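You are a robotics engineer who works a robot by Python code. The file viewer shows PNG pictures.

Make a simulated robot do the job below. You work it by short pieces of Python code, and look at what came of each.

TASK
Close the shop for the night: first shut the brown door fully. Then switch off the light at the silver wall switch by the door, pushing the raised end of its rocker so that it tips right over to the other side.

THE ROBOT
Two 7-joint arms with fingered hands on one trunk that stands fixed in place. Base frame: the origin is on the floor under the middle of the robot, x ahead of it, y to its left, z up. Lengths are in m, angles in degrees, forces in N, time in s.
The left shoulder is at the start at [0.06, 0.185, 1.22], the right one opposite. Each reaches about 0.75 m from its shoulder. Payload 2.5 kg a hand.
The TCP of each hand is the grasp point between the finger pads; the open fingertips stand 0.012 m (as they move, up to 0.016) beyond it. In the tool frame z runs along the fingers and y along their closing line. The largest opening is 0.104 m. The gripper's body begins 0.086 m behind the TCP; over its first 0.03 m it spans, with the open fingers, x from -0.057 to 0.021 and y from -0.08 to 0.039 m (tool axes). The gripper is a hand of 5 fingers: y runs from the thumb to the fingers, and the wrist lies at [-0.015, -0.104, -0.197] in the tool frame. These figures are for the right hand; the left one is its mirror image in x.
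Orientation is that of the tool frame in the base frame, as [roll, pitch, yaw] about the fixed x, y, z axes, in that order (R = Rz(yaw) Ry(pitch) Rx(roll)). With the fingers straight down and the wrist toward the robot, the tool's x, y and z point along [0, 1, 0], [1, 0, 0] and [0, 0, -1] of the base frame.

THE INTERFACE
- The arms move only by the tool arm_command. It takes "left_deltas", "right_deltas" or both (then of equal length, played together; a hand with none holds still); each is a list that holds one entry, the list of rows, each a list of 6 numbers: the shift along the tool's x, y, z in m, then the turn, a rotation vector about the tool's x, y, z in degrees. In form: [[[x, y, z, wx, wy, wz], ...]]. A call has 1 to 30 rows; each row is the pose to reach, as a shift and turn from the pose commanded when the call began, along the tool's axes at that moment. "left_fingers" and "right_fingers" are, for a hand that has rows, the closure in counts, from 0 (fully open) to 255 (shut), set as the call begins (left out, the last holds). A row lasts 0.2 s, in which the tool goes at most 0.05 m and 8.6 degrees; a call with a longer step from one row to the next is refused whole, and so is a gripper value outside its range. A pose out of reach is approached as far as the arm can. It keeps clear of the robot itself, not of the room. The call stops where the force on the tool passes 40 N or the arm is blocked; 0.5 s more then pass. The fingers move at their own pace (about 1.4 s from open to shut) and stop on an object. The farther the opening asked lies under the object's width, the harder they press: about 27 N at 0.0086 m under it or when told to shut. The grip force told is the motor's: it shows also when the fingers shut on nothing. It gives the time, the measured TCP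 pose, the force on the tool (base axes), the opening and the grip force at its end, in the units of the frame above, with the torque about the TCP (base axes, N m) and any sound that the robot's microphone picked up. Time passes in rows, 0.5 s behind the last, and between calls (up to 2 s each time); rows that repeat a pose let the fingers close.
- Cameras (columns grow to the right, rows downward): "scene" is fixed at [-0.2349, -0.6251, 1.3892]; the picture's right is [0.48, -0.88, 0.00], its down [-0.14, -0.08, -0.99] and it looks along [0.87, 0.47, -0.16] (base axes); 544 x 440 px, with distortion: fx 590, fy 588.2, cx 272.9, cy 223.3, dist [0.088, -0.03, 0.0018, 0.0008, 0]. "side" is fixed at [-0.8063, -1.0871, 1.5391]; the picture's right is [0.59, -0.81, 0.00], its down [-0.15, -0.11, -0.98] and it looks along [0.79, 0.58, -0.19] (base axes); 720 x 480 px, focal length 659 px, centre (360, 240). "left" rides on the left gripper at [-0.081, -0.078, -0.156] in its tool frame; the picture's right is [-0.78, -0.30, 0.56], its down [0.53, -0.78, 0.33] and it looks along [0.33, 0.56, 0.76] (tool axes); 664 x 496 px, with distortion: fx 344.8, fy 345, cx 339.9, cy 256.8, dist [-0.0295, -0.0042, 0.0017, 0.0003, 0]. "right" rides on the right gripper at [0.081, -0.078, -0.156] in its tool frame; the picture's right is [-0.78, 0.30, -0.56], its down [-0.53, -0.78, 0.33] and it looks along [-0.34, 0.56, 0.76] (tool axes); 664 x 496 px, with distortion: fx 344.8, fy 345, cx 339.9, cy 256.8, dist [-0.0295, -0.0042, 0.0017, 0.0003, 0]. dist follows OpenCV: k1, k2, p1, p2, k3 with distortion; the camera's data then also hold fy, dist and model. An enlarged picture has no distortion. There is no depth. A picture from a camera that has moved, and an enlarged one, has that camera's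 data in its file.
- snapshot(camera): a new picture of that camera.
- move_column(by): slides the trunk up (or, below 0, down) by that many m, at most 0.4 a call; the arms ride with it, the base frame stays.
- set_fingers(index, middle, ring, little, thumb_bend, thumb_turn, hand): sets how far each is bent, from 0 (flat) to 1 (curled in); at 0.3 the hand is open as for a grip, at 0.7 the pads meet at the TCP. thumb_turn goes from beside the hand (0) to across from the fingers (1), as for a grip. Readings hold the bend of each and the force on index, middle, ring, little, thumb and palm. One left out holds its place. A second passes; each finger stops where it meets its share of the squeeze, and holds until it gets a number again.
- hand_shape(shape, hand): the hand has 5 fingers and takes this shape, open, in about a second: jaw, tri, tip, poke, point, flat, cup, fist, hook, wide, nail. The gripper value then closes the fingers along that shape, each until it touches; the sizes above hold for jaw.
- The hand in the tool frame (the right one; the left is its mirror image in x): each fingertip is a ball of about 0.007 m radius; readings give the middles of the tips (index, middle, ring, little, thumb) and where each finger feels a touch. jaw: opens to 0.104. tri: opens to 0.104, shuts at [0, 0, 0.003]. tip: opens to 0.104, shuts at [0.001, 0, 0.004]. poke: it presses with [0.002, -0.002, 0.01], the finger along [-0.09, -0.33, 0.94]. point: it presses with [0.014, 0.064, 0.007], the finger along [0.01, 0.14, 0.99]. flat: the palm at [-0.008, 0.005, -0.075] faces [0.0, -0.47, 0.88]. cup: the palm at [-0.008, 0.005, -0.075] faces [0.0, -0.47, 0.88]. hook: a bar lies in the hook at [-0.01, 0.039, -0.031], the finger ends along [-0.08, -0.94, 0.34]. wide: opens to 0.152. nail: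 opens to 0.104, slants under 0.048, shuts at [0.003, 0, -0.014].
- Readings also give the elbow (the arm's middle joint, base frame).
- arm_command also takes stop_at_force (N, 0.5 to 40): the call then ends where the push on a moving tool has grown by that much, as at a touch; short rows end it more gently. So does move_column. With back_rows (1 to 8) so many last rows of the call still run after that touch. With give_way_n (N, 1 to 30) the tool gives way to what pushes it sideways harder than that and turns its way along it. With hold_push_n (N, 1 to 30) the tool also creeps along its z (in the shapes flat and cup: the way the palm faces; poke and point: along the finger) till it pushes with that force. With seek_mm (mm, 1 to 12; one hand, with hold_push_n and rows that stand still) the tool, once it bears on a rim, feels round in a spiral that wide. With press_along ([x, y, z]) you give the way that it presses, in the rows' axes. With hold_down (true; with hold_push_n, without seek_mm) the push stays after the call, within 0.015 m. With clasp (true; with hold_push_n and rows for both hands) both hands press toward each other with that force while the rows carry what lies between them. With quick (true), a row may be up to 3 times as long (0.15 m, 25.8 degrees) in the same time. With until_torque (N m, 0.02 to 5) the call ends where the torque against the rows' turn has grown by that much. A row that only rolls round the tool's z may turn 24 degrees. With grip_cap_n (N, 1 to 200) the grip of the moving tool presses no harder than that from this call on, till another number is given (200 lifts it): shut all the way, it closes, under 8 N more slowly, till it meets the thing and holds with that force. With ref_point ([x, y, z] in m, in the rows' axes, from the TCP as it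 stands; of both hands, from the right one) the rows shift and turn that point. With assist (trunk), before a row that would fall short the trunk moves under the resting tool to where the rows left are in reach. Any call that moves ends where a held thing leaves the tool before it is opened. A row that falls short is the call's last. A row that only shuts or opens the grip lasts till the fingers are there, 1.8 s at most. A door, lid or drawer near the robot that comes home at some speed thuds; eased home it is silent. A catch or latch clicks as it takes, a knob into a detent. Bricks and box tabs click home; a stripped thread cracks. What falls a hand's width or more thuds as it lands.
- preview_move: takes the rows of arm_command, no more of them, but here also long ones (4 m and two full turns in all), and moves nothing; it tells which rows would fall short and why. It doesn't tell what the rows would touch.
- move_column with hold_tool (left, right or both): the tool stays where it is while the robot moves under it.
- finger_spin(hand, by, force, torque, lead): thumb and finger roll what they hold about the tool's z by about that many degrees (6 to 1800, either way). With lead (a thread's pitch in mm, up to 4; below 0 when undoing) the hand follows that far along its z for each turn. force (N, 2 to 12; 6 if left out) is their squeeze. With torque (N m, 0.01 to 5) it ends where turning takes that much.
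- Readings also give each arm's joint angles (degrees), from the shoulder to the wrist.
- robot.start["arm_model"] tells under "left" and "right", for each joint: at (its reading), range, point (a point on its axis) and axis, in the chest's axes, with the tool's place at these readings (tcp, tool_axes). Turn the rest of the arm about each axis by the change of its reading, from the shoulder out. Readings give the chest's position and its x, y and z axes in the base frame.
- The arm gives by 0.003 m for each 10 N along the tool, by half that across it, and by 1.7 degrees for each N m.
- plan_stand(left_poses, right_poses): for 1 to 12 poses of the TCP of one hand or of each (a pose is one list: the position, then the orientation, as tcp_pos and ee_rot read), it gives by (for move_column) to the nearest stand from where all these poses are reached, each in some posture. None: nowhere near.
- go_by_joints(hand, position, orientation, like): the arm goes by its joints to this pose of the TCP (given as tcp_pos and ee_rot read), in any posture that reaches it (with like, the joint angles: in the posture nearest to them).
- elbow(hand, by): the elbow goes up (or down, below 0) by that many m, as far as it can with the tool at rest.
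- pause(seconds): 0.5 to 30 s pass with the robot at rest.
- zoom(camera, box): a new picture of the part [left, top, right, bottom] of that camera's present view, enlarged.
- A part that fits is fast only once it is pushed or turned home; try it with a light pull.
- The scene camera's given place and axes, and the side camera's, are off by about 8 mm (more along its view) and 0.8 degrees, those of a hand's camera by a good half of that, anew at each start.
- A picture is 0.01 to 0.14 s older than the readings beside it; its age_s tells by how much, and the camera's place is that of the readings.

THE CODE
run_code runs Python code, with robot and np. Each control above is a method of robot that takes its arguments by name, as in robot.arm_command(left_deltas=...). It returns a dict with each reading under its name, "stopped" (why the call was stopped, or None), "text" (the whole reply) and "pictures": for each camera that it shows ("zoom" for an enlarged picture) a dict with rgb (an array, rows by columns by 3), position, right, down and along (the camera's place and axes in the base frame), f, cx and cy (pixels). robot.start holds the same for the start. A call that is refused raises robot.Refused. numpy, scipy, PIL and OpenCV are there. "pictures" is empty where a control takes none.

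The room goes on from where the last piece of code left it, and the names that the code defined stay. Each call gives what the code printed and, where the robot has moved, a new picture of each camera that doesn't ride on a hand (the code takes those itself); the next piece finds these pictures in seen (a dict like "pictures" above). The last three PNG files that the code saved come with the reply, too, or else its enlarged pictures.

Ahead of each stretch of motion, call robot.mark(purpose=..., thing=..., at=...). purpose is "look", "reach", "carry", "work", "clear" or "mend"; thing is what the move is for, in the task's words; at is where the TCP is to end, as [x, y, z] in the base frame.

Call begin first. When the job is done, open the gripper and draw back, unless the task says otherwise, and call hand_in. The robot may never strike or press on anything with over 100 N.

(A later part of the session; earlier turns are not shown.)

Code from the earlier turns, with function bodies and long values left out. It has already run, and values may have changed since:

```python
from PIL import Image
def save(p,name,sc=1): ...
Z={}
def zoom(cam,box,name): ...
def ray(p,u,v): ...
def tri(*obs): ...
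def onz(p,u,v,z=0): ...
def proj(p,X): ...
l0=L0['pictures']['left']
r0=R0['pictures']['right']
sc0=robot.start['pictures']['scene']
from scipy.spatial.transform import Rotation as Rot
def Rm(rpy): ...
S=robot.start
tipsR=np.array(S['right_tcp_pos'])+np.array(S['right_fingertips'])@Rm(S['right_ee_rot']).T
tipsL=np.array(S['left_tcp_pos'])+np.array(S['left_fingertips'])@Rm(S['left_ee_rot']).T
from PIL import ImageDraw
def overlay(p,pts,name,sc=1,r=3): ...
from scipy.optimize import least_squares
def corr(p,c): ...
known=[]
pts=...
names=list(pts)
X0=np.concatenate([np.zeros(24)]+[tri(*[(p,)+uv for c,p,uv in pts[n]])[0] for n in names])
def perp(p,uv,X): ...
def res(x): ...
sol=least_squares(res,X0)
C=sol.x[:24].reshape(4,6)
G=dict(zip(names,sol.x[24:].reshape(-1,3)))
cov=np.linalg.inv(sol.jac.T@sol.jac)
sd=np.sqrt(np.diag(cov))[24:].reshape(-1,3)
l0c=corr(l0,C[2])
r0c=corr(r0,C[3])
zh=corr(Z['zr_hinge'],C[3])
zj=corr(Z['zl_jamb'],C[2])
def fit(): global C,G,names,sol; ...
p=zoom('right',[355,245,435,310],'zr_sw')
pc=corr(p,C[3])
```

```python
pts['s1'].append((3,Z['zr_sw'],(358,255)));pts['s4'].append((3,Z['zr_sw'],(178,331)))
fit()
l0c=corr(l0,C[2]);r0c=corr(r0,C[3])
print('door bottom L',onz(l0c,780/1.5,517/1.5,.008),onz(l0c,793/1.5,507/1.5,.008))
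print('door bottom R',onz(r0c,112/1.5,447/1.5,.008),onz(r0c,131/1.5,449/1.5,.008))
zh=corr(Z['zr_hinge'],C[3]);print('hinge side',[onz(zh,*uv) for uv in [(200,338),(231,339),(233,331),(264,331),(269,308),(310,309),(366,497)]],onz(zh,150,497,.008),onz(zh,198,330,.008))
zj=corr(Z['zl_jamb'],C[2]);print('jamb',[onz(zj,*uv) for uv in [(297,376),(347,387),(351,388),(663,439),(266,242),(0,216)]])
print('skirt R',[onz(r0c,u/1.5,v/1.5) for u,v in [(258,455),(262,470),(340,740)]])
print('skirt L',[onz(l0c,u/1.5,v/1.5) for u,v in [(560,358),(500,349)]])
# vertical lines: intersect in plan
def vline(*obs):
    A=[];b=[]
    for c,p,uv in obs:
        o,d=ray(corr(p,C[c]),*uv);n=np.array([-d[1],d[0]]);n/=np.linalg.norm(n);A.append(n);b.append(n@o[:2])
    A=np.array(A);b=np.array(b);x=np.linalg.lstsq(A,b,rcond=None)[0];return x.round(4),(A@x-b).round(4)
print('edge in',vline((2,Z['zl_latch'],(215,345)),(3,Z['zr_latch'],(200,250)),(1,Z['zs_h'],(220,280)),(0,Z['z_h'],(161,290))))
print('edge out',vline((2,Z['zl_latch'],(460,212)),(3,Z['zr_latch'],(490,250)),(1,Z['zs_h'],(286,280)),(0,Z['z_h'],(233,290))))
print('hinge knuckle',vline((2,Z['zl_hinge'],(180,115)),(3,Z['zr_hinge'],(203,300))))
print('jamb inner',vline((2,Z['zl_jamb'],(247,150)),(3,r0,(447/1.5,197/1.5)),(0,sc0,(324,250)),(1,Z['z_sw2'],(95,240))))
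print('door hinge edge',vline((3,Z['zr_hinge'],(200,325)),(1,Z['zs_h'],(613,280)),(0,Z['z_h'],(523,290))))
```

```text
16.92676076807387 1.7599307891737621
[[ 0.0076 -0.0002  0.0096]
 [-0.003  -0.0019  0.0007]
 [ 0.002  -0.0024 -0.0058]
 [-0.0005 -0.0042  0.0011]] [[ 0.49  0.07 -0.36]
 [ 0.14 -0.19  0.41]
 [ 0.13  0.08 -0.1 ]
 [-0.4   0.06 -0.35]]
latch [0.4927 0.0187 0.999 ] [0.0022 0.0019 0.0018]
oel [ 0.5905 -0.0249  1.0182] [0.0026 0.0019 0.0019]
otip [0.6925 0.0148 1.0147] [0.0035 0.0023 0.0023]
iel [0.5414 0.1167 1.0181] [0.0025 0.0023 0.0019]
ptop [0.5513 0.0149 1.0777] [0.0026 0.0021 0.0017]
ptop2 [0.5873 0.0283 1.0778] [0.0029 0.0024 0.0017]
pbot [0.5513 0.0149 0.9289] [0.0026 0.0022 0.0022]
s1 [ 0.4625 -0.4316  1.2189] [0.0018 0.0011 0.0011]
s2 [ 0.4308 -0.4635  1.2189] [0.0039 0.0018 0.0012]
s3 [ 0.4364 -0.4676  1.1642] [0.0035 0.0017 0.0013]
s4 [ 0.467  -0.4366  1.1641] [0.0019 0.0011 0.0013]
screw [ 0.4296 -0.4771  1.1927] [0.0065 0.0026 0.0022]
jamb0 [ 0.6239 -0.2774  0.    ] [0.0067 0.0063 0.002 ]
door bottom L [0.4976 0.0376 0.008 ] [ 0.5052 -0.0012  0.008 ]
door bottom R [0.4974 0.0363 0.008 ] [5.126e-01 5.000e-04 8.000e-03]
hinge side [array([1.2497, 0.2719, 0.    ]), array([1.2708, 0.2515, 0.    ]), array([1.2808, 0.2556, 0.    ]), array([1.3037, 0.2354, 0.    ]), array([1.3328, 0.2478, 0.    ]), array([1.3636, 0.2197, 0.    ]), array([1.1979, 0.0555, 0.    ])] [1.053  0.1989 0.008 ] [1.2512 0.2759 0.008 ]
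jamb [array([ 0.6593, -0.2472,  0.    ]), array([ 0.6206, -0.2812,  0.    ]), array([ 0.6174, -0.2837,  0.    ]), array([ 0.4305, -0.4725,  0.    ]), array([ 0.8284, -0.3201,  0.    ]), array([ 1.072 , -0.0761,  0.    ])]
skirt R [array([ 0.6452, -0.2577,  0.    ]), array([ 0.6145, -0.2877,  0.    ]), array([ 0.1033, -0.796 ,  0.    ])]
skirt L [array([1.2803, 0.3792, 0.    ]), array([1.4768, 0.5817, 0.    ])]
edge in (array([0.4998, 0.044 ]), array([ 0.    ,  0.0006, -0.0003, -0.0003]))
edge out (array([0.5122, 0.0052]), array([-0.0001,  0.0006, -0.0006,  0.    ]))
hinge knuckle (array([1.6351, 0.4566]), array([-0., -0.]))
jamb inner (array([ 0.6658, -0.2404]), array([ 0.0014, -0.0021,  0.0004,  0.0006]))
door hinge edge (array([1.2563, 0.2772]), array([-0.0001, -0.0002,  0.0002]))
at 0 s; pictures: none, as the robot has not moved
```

```python
from scipy.spatial.transform import Slerp
AM=robot.start['arm_model']
def fk(hand,q,chest):
    m=AM[hand];R=np.eye(3);t=np.zeros(3);P=[]
    for a,a0,p,ax in zip(q,m['at'],m['point'],m['axis']):
        p=np.array(p);ax=np.array(ax)/np.linalg.norm(ax);P.append(R@p+t)
        Ri=Rot.from_rotvec(ax*np.radians(a-a0)).as_matrix()
        t=t+R@(p-Ri@p);R=R@Ri
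    return np.array(chest)+R@np.array(m['tcp'])+t,R@np.array(m['tool_axes']).T,np.array(P)+chest
print(fk('left',AM['left']['at'],S['chest position'])[:2])
E=np.array([0.4992,0.0435]);a0=20.08;Wd=0.792
def dm(a): a=np.radians(a);return np.array([np.cos(a),np.sin(a)]),np.array([-np.sin(a),np.cos(a)])
H=E+(Wd+0.002)*dm(a0)[0]+0.003*dm(a0)[1];print('hinge',H)
def door_pt(u,w,z,a):
    d,m=dm(a);p=H+(u-Wd-0.002)*d+(w-0.003)*m;return np.array([p[0],p[1],z])
def toolR(head,pitch):
    h=np.radians(head);p=np.radians(pitch)
    z=np.array([np.cos(p)*np.cos(h),np.cos(p)*np.sin(h),-np.sin(p)]);x=np.array([-np.sin(h),np.cos(h),0]);return np.column_stack([x,np.cross(z,x),z])
def rows_from(p0,R0,poses):
    return [list(map(float,np.r_[R0.T@(p-p0),Rot.from_matrix(R0.T@R).as_rotvec(degrees=True)])) for p,R in poses]
def grip_pose(a,skew=13,pitch=22,u=0.10,w=0.055):
    return door_pt(u,w,1.018,a),toolR(a-90+skew,pitch)
dz=-0.18
p0=np.array(S['left_tcp_pos'])+[0,0,dz];R0l=Rm(S['left_ee_rot'])
Gp,GR=grip_pose(a0);pre=Gp-0.07*GR[:,2]
print(Gp,pre,grip_pose(45)[0])
def bez(ps,s):
    ps=[np.array(p,float) for p in ps]
    while len(ps)>1: ps=[a*(1-s)+b*s for a,b in zip(ps,ps[1:])]
    return ps[0]
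def ease(s): return 0.5*s+0.5*(3*s*s-2*s**3)
def path(ps,Ra,Rb,n,f=ease):
    sl=Slerp([0,1],Rot.from_matrix([Ra,Rb]))
    return [(bez(ps,f(i/n)),sl(min(1,f(i/n))).as_matrix()) for i in range(1,n+1)]
app=path([p0,[0.38,0.16,1.12],pre-0.07*GR[:,2],pre],R0l,GR,14)
poses=app+[(Gp,GR)]+[grip_pose(a) for a in np.linspace(a0,46,9)[1:]]
r=robot.preview_move(left_deltas=[rows_from(p0,R0l,poses)]);print(r['text'])
print(robot.plan_stand(left_poses=[list(p)+list(Rot.from_matrix(R).as_euler('xyz',degrees=True)) for p,R in [grip_pose(a0),grip_pose(35),grip_pose(46)]])['text'])
```

```text
(array([0.3187, 0.0415, 1.3083]), array([[-5.0e-04,  1.0e+00,  2.9e-03],
       [ 1.0e+00,  5.0e-04, -2.2e-03],
       [-2.2e-03,  2.9e-03, -1.0e+00]]))
hinge [1.24390604 0.31892315]
[0.57423816 0.12948997 1.018     ] [0.53881356 0.18387268 1.04422246] [ 0.71640438 -0.13503941  1.018     ]
left hand would fall short: row 9, 10, 11, 12, 13, 14, 15, 16, 17 (row 9: joint 7 at its end (1 is at the shoulder); short by 0.02 m and 6.0 degrees; another posture of the arm reaches the last pose; with assist the robot looks for a place from which the rows are in reach)
left fingertips at the last pose, as now bent (base frame): [[0.742, -0.161, 1.253], [0.752, -0.147, 1.253], [0.757, -0.13, 1.255], [0.749, -0.108, 1.26], [0.707, -0.133, 1.144]]
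by: None
at 0 s; pictures: scene, side
```

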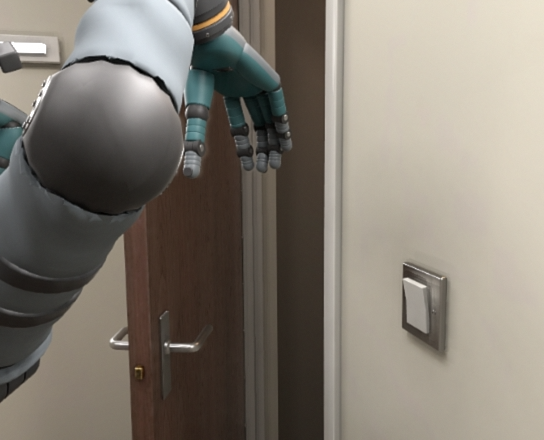

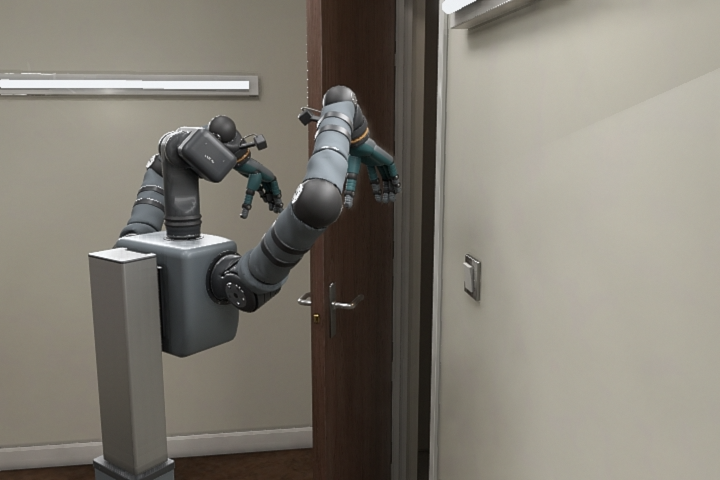

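```python
def ik(hand,p,R,q0,chest,w=0.002,qref=None,lim=3):
    rg=np.array(AM[hand]['range']);qref=np.array(q0 if qref is None else qref,float)
    def f(q):
        t,Rq,_=fk(hand,q,chest)
        return np.r_[(t-p)*10,Rot.from_matrix(R.T@Rq).as_rotvec()*2,w*np.radians(q-qref)]
    s=least_squares(f,np.clip(q0,rg[:,0]+lim+.01,rg[:,1]-lim-.01),bounds=(rg[:,0]+lim,rg[:,1]-lim),x_scale=30)
    return s.x,np.linalg.norm(s.fun[:3])/10,np.degrees(np.linalg.norm(s.fun[3:6])/2)
chest=np.array(S['chest position'])+[0,0,dz]
rng=np.random.default_rng(0)
def allsol(hand,p,R,chest,n=40):
    rg=np.array(AM[hand]['range']);out=[]
    for i in range(n):
        q,e,er=ik(hand,p,R,rng.uniform(rg[:,0],rg[:,1]),chest)
        if e<.001 and er<.5: out.append(q)
    out.sort(key=lambda q:(np.sign(q[5]),fk(hand,q,chest)[2][3][2]))
    return out
np.set_printoptions(suppress=True,linewidth=160)
for nm,(p,R) in [('pre',(pre,GR)),('end',grip_pose(45))]:
    print(nm)
    for q in allsol('left',p,R,chest,30): print(q.round(0),fk('left',q,chest)[2][3].round(2))
q=np.array(AM['left']['at'])
for p,R in poses:
    q,e,er=ik('left',p,R,q,chest,w=.02);print(q.round(0),round(e,4),round(er,1),fk('left',q,chest)[2][3].round(2))
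```

```text
pre
[ 42.  24.  15.  84. 103. -71. -52.] [0.24 0.3  0.87]
[ 51.   5.  37.  84.  79. -93. -51.] [0.28 0.22 0.88]
[ 42.  47. -13.  84. 137. -50. -66.] [0.2  0.38 0.91]
[  81.   68.  -82.   84. -161.  -43. -107.] [0.18 0.43 1.02]
[  81.   68.  -82.   84. -161.  -43. -107.] [0.18 0.43 1.02]
[  81.   68.  -82.   84. -161.  -43. -107.] [0.18 0.43 1.02]
[  81.   68.  -82.   84. -161.  -43. -107.] [0.18 0.43 1.02]
[  81.   68.  -82.   84. -161.  -43. -107.] [0.18 0.43 1.02]
[  96.   68. -102.   84. -149.  -46. -114.] [0.18 0.43 1.05]
[ 101.   67. -109.   84. -146.  -47. -117.] [0.18 0.43 1.06]
[ 43.  21.  18.  84. -80.  75. 129.] [0.24 0.29 0.87]
[ 40.  33.   5.  84. -65.  62. 125.] [0.22 0.33 0.88]
[  66.   -7.   60.   84. -124.  112.  121.] [0.31 0.17 0.94]
[ 53.  61. -39.  84. -13.  43.  95.] [0.18 0.42 0.96]
[ 65.  66. -59.  84.   4.  42.  84.] [0.18 0.42 0.99]
[ 72.  67. -69.  84.  11.  42.  79.] [0.18 0.43 1.01]
[ 81.  68. -81.  84.  19.  43.  74.] [0.18 0.43 1.02]
[ 105.   66. -115.   84.   38.   48.   61.] [0.18 0.43 1.06]
[-63. 117.  47.  84.  49.  52.  55.] [0.19 0.42 1.09]
[-63. 117.  47.  84.  49.  52.  55.] [0.19 0.42 1.09]
[-63. 117.  47.  84.  49.  52.  55.] [0.19 0.42 1.09]
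[ 124.   60. -144.   84.   56.   56.   51.] [0.19 0.41 1.11]
end
[  67.  -20.   -9.   33.  108.  -10. -105.] [0.3  0.09 0.96]
[  67.  -20.   -9.   33.  108.  -10. -105.] [0.3  0.09 0.96]
[  71.  -12.  -37.   33. -161.   -5. -167.] [0.31 0.12 0.97]
[  71.  -12.  -37.   33. -161.   -5. -167.] [0.31 0.12 0.97]
[  71.  -12.  -38.   33. -158.   -6. -169.] [0.31 0.12 0.97]
[  73.  -10.  -48.   33. -126.   -7.  169.] [0.32 0.12 0.98]
[  75.   -8.  -57.   33. -109.  -10.  160.] [0.32 0.13 0.98]
[ 78.  -7. -67.  33. -95. -13. 157.] [0.32 0.13 0.99]
[ 84.  -6. -87.  33. -76. -19. 159.] [0.33 0.14 1.01]
[  93.   -8. -118.   33.  -54.  -28.  169.] [0.33 0.13 1.04]
[  93.   -8. -118.   33.  -54.  -28.  169.] [0.33 0.13 1.04]
[ 67. -20.  -9.  33. -72.  10.  75.] [0.3  0.09 0.96]
[ 67. -20.  -9.  33. -72.  10.  75.] [0.3  0.09 0.96]
[ 70. -13. -33.  33.  -2.   5.  29.] [0.31 0.11 0.97]
[ 71. -13. -36.  33.  14.   5.  17.] [0.31 0.12 0.97]
[ 73. -11. -46.  33.  47.   7.  -7.] [0.32 0.12 0.97]
[ 73. -10. -46.  33.  48.   7.  -8.] [0.32 0.12 0.97]
[ 74.  -9. -53.  33.  65.   9. -17.] [0.32 0.13 0.98]
[ 74.  -9. -53.  33.  65.   9. -17.] [0.32 0.13 0.98]
[ 77.  -7. -64.  33.  82.  12. -22.] [0.32 0.13 0.99]
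[ 87.  -6. -97.  33. 112.  22. -18.] [0.33 0.14 1.02]
[  97.  -10. -134.   33.  137.   32.   -4.] [0.32 0.12 1.06]
[ 134.   31.  -70.  109.  -78.  107. -100.] 0.0 0.0 [0.23 0.31 1.21]
[ 132.   38.  -69.  114.  -81.  103. -105.] 0.0 0.0 [0.22 0.34 1.19]
[ 128.   46.  -67.  118.  -84.   98. -111.] 0.0 0.0 [0.21 0.37 1.17]
[ 124.   56.  -66.  122.  -87.   90. -119.] 0.0 0.0 [0.19 0.4  1.14]
[ 118.   65.  -65.  124.  -90.   79. -128.] 0.0 0.0 [0.17 0.42 1.11]
[ 111.   74.  -66.  124.  -90.   66. -139.] 0.0 0.0 [0.14 0.44 1.08]
[ 105.   80.  -68.  121.  -87.   51. -152.] 0.0 0.0 [0.12 0.45 1.06]
[  99.   83.  -70.  117.  -78.   37. -169.] 0.0 0.0 [0.11 0.45 1.05]
[  45.   72.  -14.  117.  -90.   42. -169.] 0.0085 4.9 [0.14 0.44 0.99]
[  55.   79.  -37.  117.  -90.   21. -169.] 0.0159 9.7 [0.12 0.45 1.02]
[ 127.   76. -126.   98. -161.  -29.  -95.] 0.0001 0.1 [0.13 0.44 1.08]
[ 117.   73. -121.   93. -151.  -36. -108.] 0.0 0.0 [0.15 0.44 1.07]
[ 110.   69. -118.   88. -145.  -43. -115.] 0.0 0.0 [0.17 0.43 1.07]
[ 106.   66. -116.   84. -141.  -48. -119.] 0.0 0.0 [0.18 0.43 1.06]
[  98.   55. -111.   79. -134.  -45. -128.] 0.0 0.0 [0.23 0.4  1.05]
[  94.   52. -106.   83. -127.  -36. -138.] 0.0 0.0 [0.24 0.39 1.05]
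[  89.   48.  -99.   85. -119.  -27. -150.] 0.0 0.0 [0.26 0.37 1.03]
[  83.   41.  -89.   84. -109.  -19. -165.] 0.0 0.0 [0.27 0.35 1.01]
[  68.   31.  -64.   80. -122.   -5. -169.] 0.0 0.0 [0.29 0.31 0.96]
[  63.   19.  -52.   74. -135.    2. -169.] 0.0 0.0 [0.3  0.26 0.93]
[  63.    7.  -46.   64. -145.    4. -169.] 0.0 0.0 [0.31 0.21 0.93]
[  66.   -4.  -41.   50. -154.    1. -169.] 0.0 0.0 [0.31 0.15 0.94]
[  77.  -17.  -41.   19. -154.  -12. -169.] 0.0001 0.0 [0.31 0.1  1.  ]
at 0 s; pictures: none, as the robot has not moved
```

```python
qs=np.array(AM['left']['at'])
qpre,e,er=ik('left',pre,GR,[66,66,-59,84,4,42,84],chest,w=.02);print(qpre.round(1),e,er)
def desc(R):
    z=R[:,2];return np.degrees([np.arctan2(z[1],z[0]),-np.arcsin(z[2]),np.arcsin(R[2,0])]).round(0)
for s in np.linspace(0,1,13):
    t,R,P=fk('left',qs+(qpre-qs)*s,chest);print(round(s,2),t.round(3),desc(R),P[5].round(2),P[3].round(2))
q=qpre
for p,R in [(Gp,GR)]+[grip_pose(a) for a in np.linspace(a0,46,9)[1:]]:
    q,e,er=ik('left',p,R,q,chest,w=.02);print(q.round(0),round(e,4),round(er,1),fk('left',q,chest)[2][3].round(2))
for sk,pt in [(13,22),(20,22),(25,28),(20,30)]:
  for a in (45,46):
    print(sk,pt,a,robot.plan_stand(left_poses=[list(p)+list(Rot.from_matrix(R).as_euler('xyz',degrees=True)) for p,R in [grip_pose(a,sk,pt)]])['text'])
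print(robot.plan_stand(left_poses=[list(Gp)+list(Rot.from_matrix(GR).as_euler('xyz',degrees=True))])['text'])
```

```text
[ 65.2  65.6 -59.3  83.9   4.   41.9  83.4] 2.9779616766010887e-07 0.0001698463606992113
0.0 [0.319 0.042 1.128] [-37.  90.  -0.] [0.21 0.06 1.33] [0.23 0.29 1.22]
0.08 [0.318 0.021 1.115] [-121.   70.  -15.] [0.25 0.08 1.32] [0.24 0.31 1.2 ]
0.17 [0.319 0.003 1.112] [-118.   50.  -24.] [0.28 0.1  1.31] [0.25 0.32 1.18]
0.25 [ 0.326 -0.008  1.117] [-112.   32.  -22.] [0.32 0.13 1.29] [0.26 0.33 1.15]
0.33 [ 0.341 -0.013  1.124] [-105.   16.  -10.] [0.35 0.15 1.27] [0.26 0.34 1.13]
0.42 [ 0.362 -0.01   1.131] [-94.   4.   8.] [0.38 0.18 1.25] [0.26 0.36 1.11]
0.5 [0.389 0.001 1.134] [-82.  -3.  30.] [0.4  0.21 1.22] [0.25 0.37 1.08]
0.58 [0.418 0.019 1.131] [-69.  -4.  53.] [0.42 0.24 1.19] [0.25 0.38 1.06]
0.67 [0.447 0.043 1.121] [-59.  -0.  78.] [0.43 0.26 1.16] [0.24 0.39 1.04]
0.75 [0.475 0.072 1.107] [-53.   7.  76.] [0.44 0.29 1.12] [0.23 0.4  1.03]
0.83 [0.499 0.105 1.088] [-51.  14.  51.] [0.44 0.32 1.09] [0.21 0.41 1.01]
0.92 [0.52  0.142 1.067] [-53.  20.  25.] [0.44 0.35 1.05] [0.2  0.42 1.  ]
1.0 [0.539 0.184 1.044] [-57.  22.  -0.] [0.43 0.38 1.02] [0.18 0.42 0.99]
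[ 65.  54. -61.  79.   2.  37.  79.] 0.0 0.0 [0.22 0.39 0.98]
[ 65.  50. -60.  83.   1.  26.  76.] 0.0 0.0 [0.23 0.38 0.97]
[ 64.  44. -59.  85.   0.  17.  74.] 0.0 0.0 [0.25 0.36 0.96]
[ 64.  37. -59.  84.  -1.   9.  71.] 0.0 0.0 [0.27 0.33 0.95]
[ 64.  29. -57.  80.  -4.   3.  68.] 0.0 0.0 [0.29 0.3  0.94]
[ 64.  19. -55.  74.  -7.  -1.  65.] 0.0 0.0 [0.3  0.26 0.94]
[ 65.   9. -51.  64. -12.  -3.  62.] 0.0 0.0 [0.31 0.21 0.94]
[ 66.  -4. -42.  50. -18.  -1.  56.] 0.0 0.0 [0.31 0.16 0.94]
[ 75. -20. -19.  19. -16.  12.  30.] 0.0002 0.0 [0.31 0.09 0.99]
13 22 45 by: None
13 22 46 by: None
20 22 45 by: None
20 22 46 by: None
25 28 45 by: None
25 28 46 by: None
20 30 45 by: None
20 30 46 by: None
by: -0.2
at 0 s; pictures: scene, side
```

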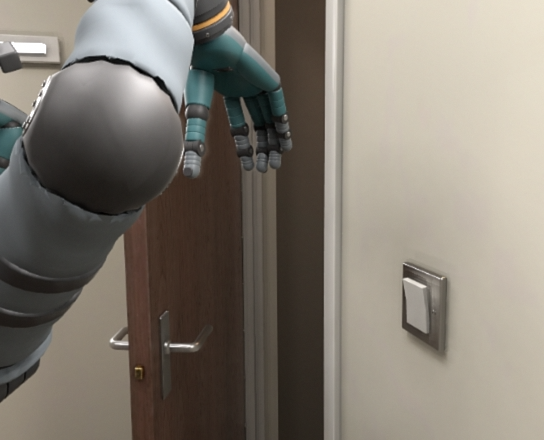

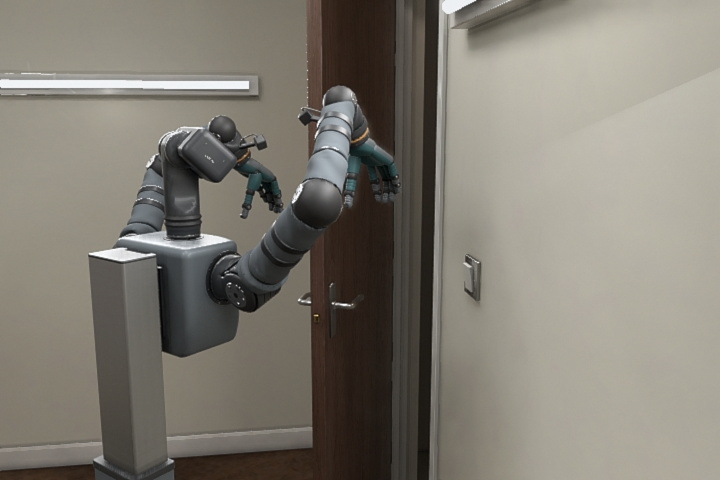

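```python
chest0=np.array(S['chest position'])
fdir=np.array([0,0.88,0.47]);fdir/=np.linalg.norm(fdir)
def flatR(head,roll,pitch=0):
    # fingers along heading; roll 0 = palm down, 90 = palm to the right
    B=toolR(head,pitch)  # x left, y up(back of hand), z along fingers
    B=B@Rot.from_euler('z',-roll,degrees=True).as_matrix()
    T=np.column_stack([[1,0,0],np.cross(fdir,[1,0,0]),fdir])
    return B@T.T
print(flatR(0,90).round(2))
tip=np.array([0.005,0.106,-0.02])
def push_pose(a,head,roll,u=0.05,w=0.007,z=1.22,pitch=0):
    R=flatR(head,roll,pitch);return door_pt(u,w,z,a)-R@tip,R
pL0=np.array(S['left_tcp_pos'])
def tip_path(pa,Ra,ctrl,pb,Rb,n,tp,f=ease):
    return [(t-R@tp,R) for t,R in path([pa+Ra@tp]+ctrl+[pb+Rb@tp],Ra,Rb,n,f)]
for roll in (90,60):
  for h0,h1 in ((-25,-20),):
    pp,RR=push_pose(a0,h0,roll,w=0.04)
    poses=tip_path(pL0,R0l,[[0.43,0.11,1.28]],pp,RR,12,tip)+[push_pose(a,h0+(h1-h0)*(a-a0)/25,roll) for a in list(np.linspace(a0,45,9))+[45.5,46,46.5,47]]
    print(roll,h0,h1,robot.preview_move(left_deltas=[rows_from(pL0,R0l,poses)])['text'])
    q=np.array(AM['left']['at'])
    for p,R in poses:
        q,e,er=ik('left',p,R,q,chest0,w=.02);P=fk('left',q,chest0)[2];print(q.round(0),round(e,4),round(er,1),P[3].round(2),P[5].round(2))
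```

```text
[[ 0.    0.88  0.47]
 [ 0.    0.47 -0.88]
 [-1.    0.   -0.  ]]
90 -25 -20 every row is in reach
left fingertips at the last pose, as now bent (base frame): [[0.689, -0.251, 1.233], [0.69, -0.252, 1.216], [0.69, -0.248, 1.199], [0.685, -0.229, 1.184], [0.573, -0.267, 1.227]]
[134.  31. -70. 109. -75. 106. -95.] 0.0 0.0 [0.23 0.31 1.39] [0.22 0.07 1.5 ]
[131.  36. -68. 113. -76. 102. -93.] 0.0 0.0 [0.23 0.33 1.38] [0.22 0.1  1.49]
[128.  43. -67. 118. -76.  97. -91.] 0.0 0.0 [0.22 0.36 1.35] [0.22 0.13 1.47]
[123.  51. -65. 123. -77.  89. -89.] 0.0 0.0 [0.21 0.38 1.33] [0.22 0.16 1.45]
[117.  59. -64. 128. -79.  80. -89.] 0.0 0.0 [0.19 0.41 1.3 ] [0.23 0.19 1.42]
[111.  68. -64. 132. -80.  68. -89.] 0.0 0.0 [0.17 0.43 1.27] [0.24 0.22 1.39]
[104.  75. -66. 134. -82.  55. -90.] 0.0 0.0 [0.14 0.44 1.25] [0.25 0.24 1.36]
[ 97.  80. -69. 135. -85.  41. -90.] 0.0 0.0 [0.12 0.45 1.23] [0.26 0.25 1.32]
[ 92.  82. -73. 135. -87.  28. -91.] 0.0 0.0 [0.12 0.45 1.23] [0.28 0.26 1.29]
[ 86.  82. -76. 133. -90.  16. -91.] 0.0 0.0 [0.12 0.45 1.22] [0.29 0.27 1.26]
[ 82.  80. -79. 131. -92.   7. -90.] 0.0 0.0 [0.13 0.45 1.21] [0.3  0.27 1.23]
[ 78.  78. -79. 128. -94.   1. -88.] 0.0001 0.0 [0.13 0.45 1.21] [0.31 0.26 1.21]
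[  56.   67.  -53.  128. -123.   13.  -64.] 0.0001 0.0 [0.17 0.43 1.16] [0.32 0.23 1.21]
[  54.   54.  -49.  125. -135.   23.  -59.] 0.0 0.0 [0.21 0.4  1.13] [0.34 0.19 1.21]
[  55.   43.  -50.  121. -142.   29.  -57.] 0.0 0.0 [0.24 0.36 1.11] [0.35 0.15 1.21]
[  57.   33.  -52.  115. -147.   33.  -57.] 0.0 0.0 [0.26 0.32 1.1 ] [0.37 0.12 1.21]
[  59.   24.  -53.  107. -151.   34.  -57.] 0.0 0.0 [0.28 0.28 1.1 ] [0.39 0.08 1.21]
[  61.   16.  -55.   97. -154.   33.  -58.] 0.0 0.0 [0.3  0.25 1.1 ] [0.41 0.04 1.21]
[  64.    8.  -56.   86. -156.   30.  -59.] 0.0 0.0 [0.31 0.21 1.11] [0.43 0.01 1.21]
[  68.    0.  -57.   72. -156.   25.  -60.] 0.0 0.0 [0.31 0.17 1.13] [ 0.46 -0.03  1.21]
[  74.   -8.  -60.   53. -152.   17.  -62.] 0.0 0.0 [0.32 0.13 1.16] [ 0.48 -0.06  1.21]
[  75.  -10.  -61.   49. -150.   15.  -62.] 0.0 0.0 [0.32 0.12 1.16] [ 0.49 -0.06  1.21]
[  77.  -11.  -63.   45. -148.   13.  -63.] 0.0 0.0 [0.32 0.12 1.17] [ 0.49 -0.07  1.21]
[  79.  -13.  -65.   41. -145.   10.  -63.] 0.0 0.0 [0.32 0.11 1.18] [ 0.49 -0.07  1.21]
[  82.  -15.  -69.   35. -140.    7.  -64.] 0.0 0.0 [0.31 0.1  1.19] [ 0.5  -0.08  1.21]
60 -25 -20 every row is in reach
left fingertips at the last pose, as now bent (base frame): [[0.689, -0.251, 1.21], [0.693, -0.244, 1.195], [0.696, -0.232, 1.182], [0.692, -0.209, 1.177], [0.577, -0.257, 1.177]]
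[134.  30. -70. 109. -76. 107. -96.] 0.0 0.0 [0.23 0.31 1.39] [0.22 0.07 1.5 ]
[132.  35. -69. 114. -77. 103. -95.] 0.0 0.0 [0.23 0.33 1.38] [0.21 0.1  1.48]
[129.  42. -67. 119. -78.  99. -94.] 0.0 0.0 [0.22 0.35 1.36] [0.22 0.12 1.47]
[125.  49. -66. 124. -79.  93. -94.] 0.0 0.0 [0.21 0.38 1.33] [0.22 0.15 1.45]
[120.  56. -65. 129. -82.  85. -95.] 0.0 0.0 [0.2  0.4  1.31] [0.22 0.18 1.42]
[114.  64. -65. 132. -84.  76. -96.] 0.0 0.0 [0.18 0.42 1.28] [0.23 0.2  1.4 ]
[108.  71. -66. 135. -88.  65. -98.] 0.0 0.0 [0.16 0.43 1.26] [0.24 0.22 1.37]
[ 101.   76.  -69.  136.  -91.   53. -100.] 0.0 0.0 [0.14 0.44 1.24] [0.26 0.24 1.34]
[  96.   79.  -72.  135.  -94.   42. -102.] 0.0 0.0 [0.13 0.45 1.23] [0.27 0.25 1.31]
[  91.   80.  -75.  133.  -97.   32. -103.] 0.0 0.0 [0.13 0.45 1.22] [0.29 0.26 1.28]
[  87.   79.  -77.  131.  -99.   24. -104.] 0.0 0.0 [0.13 0.45 1.22] [0.3  0.26 1.26]
[  84.   78.  -78.  129. -100.   18. -105.] 0.0 0.0 [0.14 0.45 1.21] [0.31 0.26 1.24]
[  80.   70.  -74.  128. -116.   22.  -89.] 0.0 0.0 [0.17 0.43 1.21] [0.32 0.23 1.24]
[  77.   59.  -70.  125. -129.   30.  -78.] 0.0 0.0 [0.21 0.41 1.19] [0.34 0.19 1.24]
[  77.   49.  -69.  121. -137.   35.  -73.] 0.0 0.0 [0.25 0.38 1.18] [0.35 0.15 1.24]
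[  77.   39.  -70.  115. -141.   39.  -71.] 0.0 0.0 [0.28 0.34 1.18] [0.37 0.11 1.24]
[  78.   30.  -71.  107. -145.   40.  -71.] 0.0 0.0 [0.3  0.31 1.17] [0.39 0.08 1.24]
[  79.   22.  -72.   97. -146.   39.  -71.] 0.0 0.0 [0.31 0.27 1.18] [0.41 0.04 1.24]
[  80.   13.  -73.   86. -147.   37.  -72.] 0.0 0.0 [0.32 0.23 1.18] [0.43 0.   1.24]
[  83.    5.  -74.   71. -145.   33.  -75.] 0.0 0.0 [0.33 0.19 1.19] [ 0.45 -0.03  1.24]
[  86.   -6.  -76.   53. -138.   26.  -82.] 0.0 0.0 [0.33 0.14 1.2 ] [ 0.48 -0.06  1.24]
[  86.   -8.  -76.   49. -135.   24.  -84.] 0.0 0.0 [0.32 0.13 1.21] [ 0.49 -0.07  1.24]
[  87.  -10.  -77.   45. -132.   23.  -87.] 0.0 0.0 [0.32 0.12 1.21] [ 0.49 -0.07  1.24]
[  88.  -12.  -77.   40. -129.   21.  -90.] 0.0 0.0 [0.32 0.11 1.21] [ 0.49 -0.08  1.24]
[  88.  -15.  -77.   34. -123.   20.  -96.] 0.0 0.0 [0.32 0.1  1.22] [ 0.5  -0.08  1.24]
at 0 s; pictures: scene, side
```

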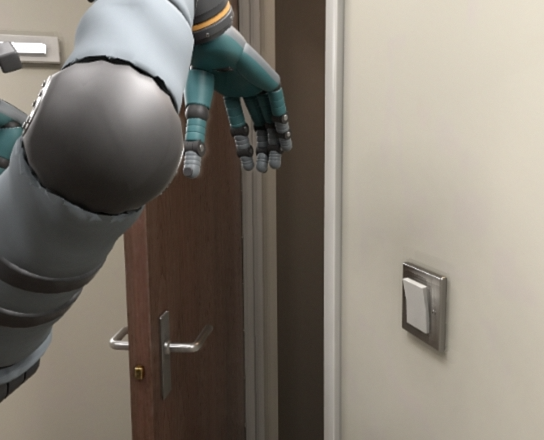

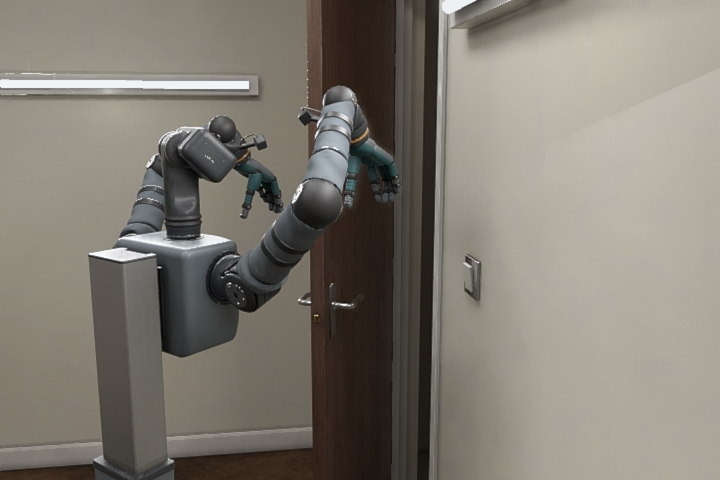

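```python
pp,RR=push_pose(a0,-25,78,w=0.035)
robot.mark(purpose='reach',thing='brown door',at=[float(x) for x in pp])
r=robot.hand_shape(shape='flat',hand='left');print(r['text'])
```

```text
time_s: 0.9
left_tcp_pos: [0.3205, 0.0391, 1.3073]
left_ee_rot: [-179.9, -0.1, 90.0]
left_force: [-0.2, -0.1, 0.4]
left_torque: [0.0, -0.01, 0.0]
left_finger_gap: 0.0002
left_gripper_force: 0.1
left_shape: flat
left_bend: [0.0, 0.03, 0.02, 0.05, 0.33, 0.08]
left_finger forces: [0.0, 0.0, 0.0, 0.0, 0.0, 0.0]
left_fingertips: [[-0.0112, 0.0935, -0.0223], [0.0108, 0.103, -0.0157], [0.0321, 0.0941, -0.0213], [0.053, 0.0722, -0.0317], [-0.0491, 0.0506, -0.0452]]
left_joint angles: [136.2, 26.8, -71.3, 105.5, -75.2, 109.4, -97.3]
left_elbow: [0.2277, 0.2891, 1.4069]
right_tcp_pos: [0.2989, -0.2855, 1.362]
right_ee_rot: [-179.9, 0.0, 90.0]
right_force: [1.1, -0.1, -0.2]
right_torque: [0.01, 0.01, 0.0]
right_finger_gap: 0.1037
right_gripper_force: 0.1
right_shape: jaw
right_bend: [0.3, 0.3, 0.3, 0.3, 0.3, 0.97]
right_finger forces: [0.1, 0.1, 0.0, 0.0, 0.0, 0.0]
right_fingertips: [[0.0064, 0.0576, 0.0029], [-0.0114, 0.0589, 0.0034], [-0.0284, 0.0587, -0.0006], [-0.0429, 0.0575, -0.0186], [0.0004, -0.0587, 0.0017]]
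right_joint angles: [19.0, 129.4, 31.5, 95.6, 127.9, -93.6, 24.0]
right_elbow: [0.0174, -0.3875, 1.3942]
trunk travel left (down, up): [-0.775, 0.075]
chest position: [0.0028, -0.0005, 1.2188]
chest axes: [[1.0, 0.0001, -0.0021], [-0.0001, 1.0, 0.0011], [0.0021, -0.0011, 1.0]]
at 1 s; pictures: scene, side
```

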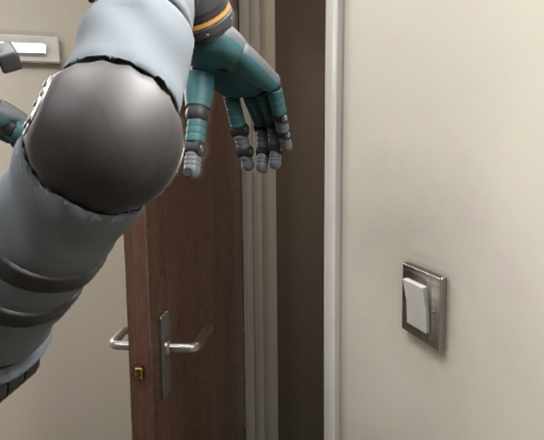

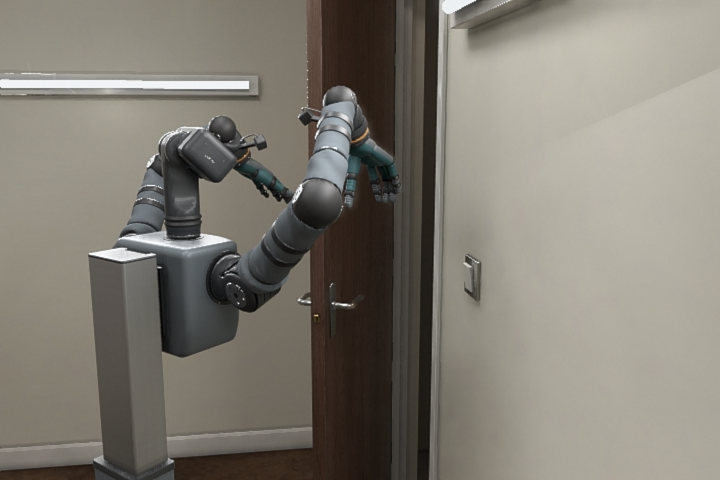

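```python
tip=np.array([0.0108,0.103,-0.0157])
ROLL=80;U=0.055
cmd={'left':(np.array(r['left_tcp_pos']),Rm(r['left_ee_rot'])),'right':(np.array(r['right_tcp_pos']),Rm(r['right_ee_rot']))}
def steps(p0,R0,poses):
    P=[(p0,R0)]+poses
    return max(np.linalg.norm(a[0]-b[0]) for a,b in zip(P,P[1:])),max(np.degrees(Rot.from_matrix(a[1].T@b[1]).magnitude()) for a,b in zip(P,P[1:]))
def door_uw(X,a):
    d,m=dm(a);v=np.array(X)[:2]-H;return v@d+Wd+0.002,v@m+0.003
pp,RR=push_pose(a0,-25,ROLL,u=U,w=0.035)
poses=tip_path(*cmd['left'],[[0.43,0.115,1.27]],pp,RR,14,tip)
print(steps(*cmd['left'],poses))
T=np.array(r['left_fingertips'])
for p,R in poses: print([tuple(np.round(door_uw(p+R@t,a0),3).tolist()) for t in T[[0,1,4]]])
rows=rows_from(*cmd['left'],poses)
pv=robot.preview_move(left_deltas=[rows]);print(pv['text'])
if 'every row is in reach' in pv['text']:
    r=robot.arm_command(left_deltas=[rows]);print(r['text']);cmd['left']=poses[-1];print(pp,Rot.from_matrix(RR).as_euler('xyz',degrees=True))
    l1=robot.snapshot(camera='left')['pictures']['left'];save(l1,'l1.png',1.3)
```

```text
(np.float64(0.014803373619148835), np.float64(7.229702008600255))
[(-0.083, 0.02), (-0.066, 0.037), (-0.136, 0.0)]
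[(-0.079, 0.026), (-0.063, 0.043), (-0.131, 0.009)]
[(-0.074, 0.033), (-0.058, 0.048), (-0.125, 0.018)]
[(-0.067, 0.04), (-0.051, 0.054), (-0.117, 0.028)]
[(-0.059, 0.046), (-0.043, 0.058), (-0.108, 0.038)]
[(-0.049, 0.051), (-0.034, 0.061), (-0.097, 0.048)]
[(-0.038, 0.054), (-0.024, 0.062), (-0.085, 0.056)]
[(-0.025, 0.056), (-0.012, 0.062), (-0.071, 0.063)]
[(-0.013, 0.056), (0.0, 0.059), (-0.057, 0.068)]
[(0.001, 0.054), (0.013, 0.055), (-0.042, 0.071)]
[(0.014, 0.052), (0.025, 0.05), (-0.028, 0.073)]
[(0.026, 0.048), (0.037, 0.045), (-0.015, 0.073)]
[(0.037, 0.045), (0.047, 0.04), (-0.003, 0.072)]
[(0.045, 0.041), (0.055, 0.035), (0.006, 0.071)]
every row is in reach
left fingertips at the last pose, as now bent (base frame): [[0.528, 0.099, 1.243], [0.539, 0.097, 1.221], [0.532, 0.105, 1.201], [0.51, 0.118, 1.18], [0.481, 0.114, 1.28]]
time_s: 4.7
left_tcp_pos: [0.4376, 0.0764, 1.2206]
left_ee_rot: [152.8, 80.2, 65.7]
left_force: [0.2, -0.7, 0.1]
left_torque: [0.01, 0.01, 0.01]
left_finger_gap: 0.0002
left_gripper_force: 0.0
left_shape: flat
left_bend: [0.01, 0.0, 0.0, 0.01, 0.32, 0.0]
left_finger forces: [0.1, 0.0, 0.0, 0.0, 0.1, 0.0]
left_fingertips: [[-0.0118, 0.0934, -0.0212], [0.0098, 0.1065, -0.0196], [0.0323, 0.0973, -0.0242], [0.0557, 0.0743, -0.0348], [-0.0413, 0.0561, -0.0466]]
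left_joint angles: [80.8, 77.6, -77.7, 126.5, -82.2, 8.1, -106.5]
left_elbow: [0.1366, 0.4454, 1.2108]
right_tcp_pos: [0.2982, -0.284, 1.364]
right_ee_rot: [-179.9, 0.0, 90.0]
right_force: [0.5, -0.5, -0.8]
right_torque: [0.03, 0.0, -0.02]
right_finger_gap: 0.1037
right_gripper_force: 0.1
right_shape: jaw
right_bend: [0.3, 0.3, 0.3, 0.3, 0.3, 0.97]
right_finger forces: [0.0, 0.0, 0.0, 0.0, 0.0, 0.1]
right_fingertips: [[0.0064, 0.0576, 0.0029], [-0.0114, 0.0589, 0.0034], [-0.0284, 0.0587, -0.0006], [-0.0429, 0.0575, -0.0186], [0.0004, -0.0587, 0.0017]]
right_joint angles: [19.1, 129.4, 31.5, 95.5, 127.9, -93.6, 23.9]
right_elbow: [0.0184, -0.3868, 1.3969]
left joints allow a turn about the tool's z of: [0.0, -360.0]
trunk travel left (down, up): [-0.775, 0.075]
chest position: [0.0038, -0.0003, 1.2211]
chest axes: [[1.0, 0.0, -0.0021], [0.0, 1.0, 0.0001], [0.0021, -0.0001, 1.0]]
[0.43645014 0.07315655 1.21980501] [151.89373018  80.          65.        ]
at 5 s; pictures: scene, side, l1.png
```

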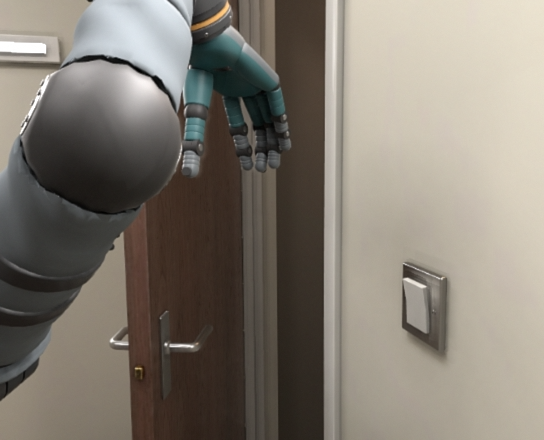

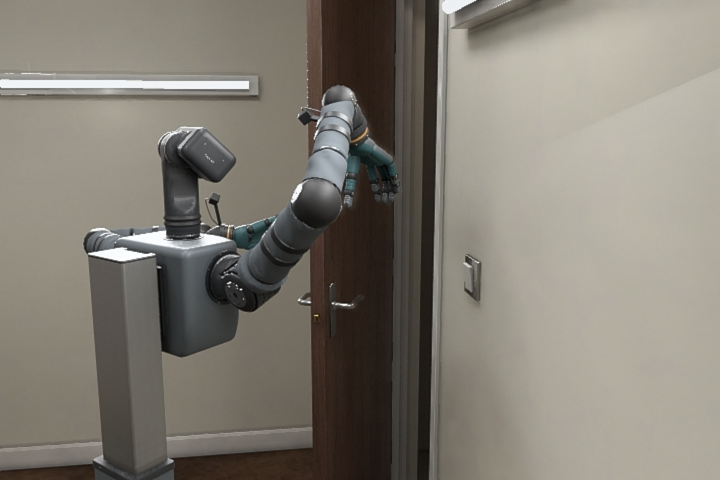

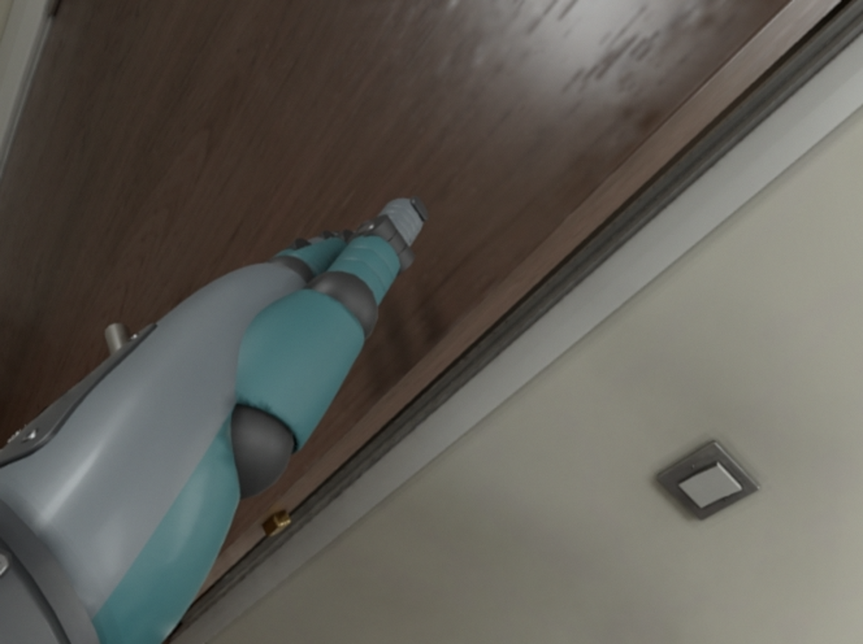

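```python
zoom('left',[490,325,600,415],'zl_sw')
zoom('left',[150,320,330,470],'zl_strike')
print(proj(l1,G['latch'])*1.3,[proj(l1,G[n])*1.3 for n in ['s1','s2','s3','s4']])
```

```text
zl_sw (498, 664, 3) {'position': array([0.3447, 0.2111, 1.3197]), 'right': array([-0.3163, -0.6846,  0.6566]), 'down': array([-0.7174, -0.2803, -0.6378]), 'along': array([ 0.6208, -0.6728, -0.4025]), 'f': 1842.4, 'cx': -784.0, 'cy': -365.6, 'age_s': 0.079}
zl_strike (498, 664, 3) {'position': array([0.3447, 0.2111, 1.3197]), 'right': array([-0.3163, -0.6846,  0.6566]), 'down': array([-0.7174, -0.2803, -0.6378]), 'along': array([ 0.6208, -0.6728, -0.4025]), 'f': 1113.6, 'cx': 661.4, 'cy': -204.0, 'age_s': 0.079}
[282.51953059 527.3836376 ] [array([714.49352137, 463.83402678]), array([738.25100484, 488.48046814]), array([697.8810043 , 505.95697911]), array([675.53292876, 483.2638376 ])]
at 5 s; pictures: zl_sw.png, zl_strike.png
```

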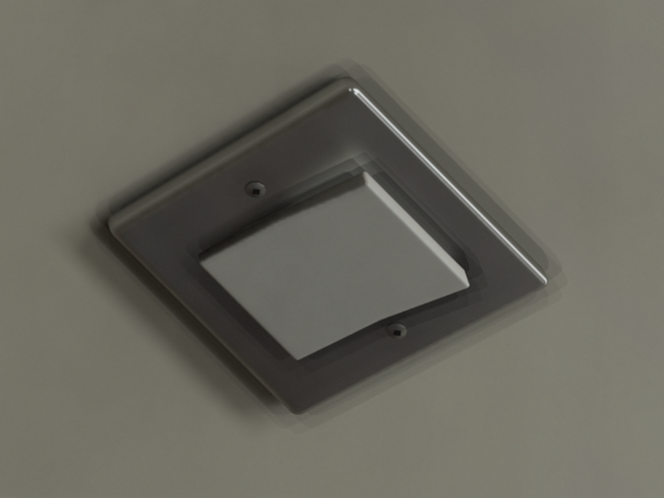

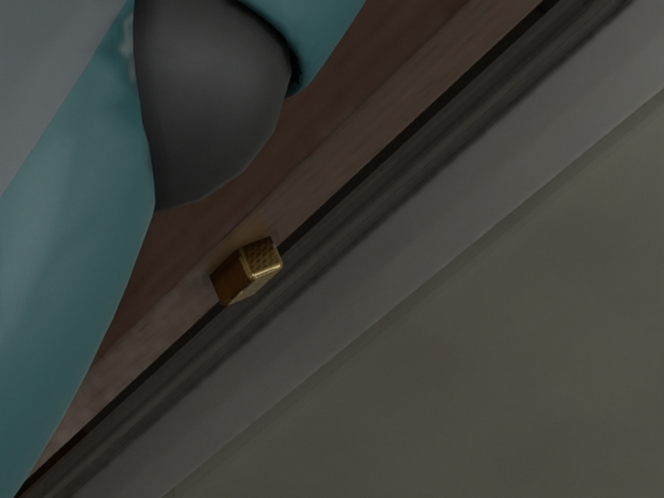

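```python
tip=np.array(r['left_fingertips'][1])
w0=door_uw(cmd['left'][0]+cmd['left'][1]@tip,a0);print(w0)
rad=Wd-U
def head(a): return -25+5*(a-a0)/25
def arc_pose(s):
    gap=w0[1]-0.007
    if s<gap: return push_pose(a0,-25,ROLL,u=U,w=w0[1]-s)
    a=a0+np.degrees((s-gap)/rad);return push_pose(a,head(a),ROLL,u=U)
a1=40.5
tot=w0[1]-0.007+np.radians(a1-a0)*rad
v=np.array([7,7,6,6,6,7,8,9,10,11,12,13,13,13,13,13,13,13,13,12,12,11,10,10,9,8,7,6,6,5.]);s=np.cumsum(v)/v.sum()*tot
poses=[arc_pose(x) for x in s];print(tot,steps(*cmd['left'],poses))
rows=rows_from(*cmd['left'],poses)
pv=robot.preview_move(left_deltas=[rows_from(*cmd['left'],poses[1::2]+[push_pose(a,head(a),ROLL,u=U) for a in (42,44,45,46,46.5)])]);print(pv['text'])
if 'every row is in reach' in pv['text']:
    robot.mark(purpose='work',thing='brown door',at=[float(x) for x in push_pose(45,-20,ROLL,u=U)[0]])
    r=robot.arm_command(left_deltas=[rows]);print(r['text']);cmd['left']=poses[-1];print(poses[-1][0])
    l2=robot.snapshot(camera='left')['pictures']['left'];save(l2,'l2.png',1.3)
```

```text
(np.float64(0.059308371094788814), np.float64(0.037531136351094216))
0.2931951602616817 (np.float64(0.013607758818392022), np.float64(0.20506306623835868))
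every row is in reach
left fingertips at the last pose, as now bent (base frame): [[0.717, -0.217, 1.243], [0.732, -0.213, 1.222], [0.724, -0.206, 1.201], [0.701, -0.196, 1.177], [0.675, -0.202, 1.272]]
time_s: 11.6
left_tcp_pos: [0.576, -0.1896, 1.2207]
left_ee_rot: [151.5, 79.8, 68.5]
left_force: [0.4, -0.4, -0.5]
left_torque: [-0.03, 0.0, 0.0]
left_finger_gap: 0.0002
left_gripper_force: 0.2
left_shape: flat
left_bend: [0.01, 0.0, 0.0, 0.01, 0.32, 0.0]
left_finger forces: [0.1, 0.0, 0.0, 0.0, 0.0, 0.0]
left_fingertips: [[-0.0118, 0.0934, -0.0212], [0.0113, 0.1053, -0.0191], [0.0323, 0.0973, -0.0242], [0.054, 0.0736, -0.0337], [-0.0413, 0.0561, -0.0466]]
left_joint angles: [75.7, 9.3, -66.8, 79.7, -151.6, 28.4, -58.4]
left_elbow: [0.323, 0.2099, 1.1613]
right_tcp_pos: [0.2985, -0.2844, 1.3627]
right_ee_rot: [-179.9, 0.0, 90.0]
right_force: [1.0, 0.3, -0.2]
right_torque: [0.0, 0.02, 0.01]
right_finger_gap: 0.1037
right_gripper_force: 0.0
right_shape: jaw
right_bend: [0.3, 0.3, 0.3, 0.3, 0.3, 0.97]
right_finger forces: [0.0, 0.0, 0.0, 0.1, 0.1, 0.0]
right_fingertips: [[0.0064, 0.0576, 0.0029], [-0.0114, 0.0589, 0.0034], [-0.0284, 0.0587, -0.0006], [-0.0429, 0.0575, -0.0186], [0.0004, -0.0587, 0.0017]]
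right_joint angles: [19.1, 129.7, 31.7, 95.2, 128.1, -93.9, 23.9]
right_elbow: [0.0165, -0.3831, 1.3965]
left joints allow a turn about the tool's z of: [80.0, -90.0]
trunk travel left (down, up): [-0.775, 0.075]
chest position: [0.004, -0.0014, 1.2191]
chest axes: [[1.0, 0.0, -0.0031], [0.0, 1.0, 0.0017], [0.0031, -0.0017, 1.0]]
[ 0.57591735 -0.1913855   1.21793651]
at 12 s; pictures: scene, side, l2.png
```

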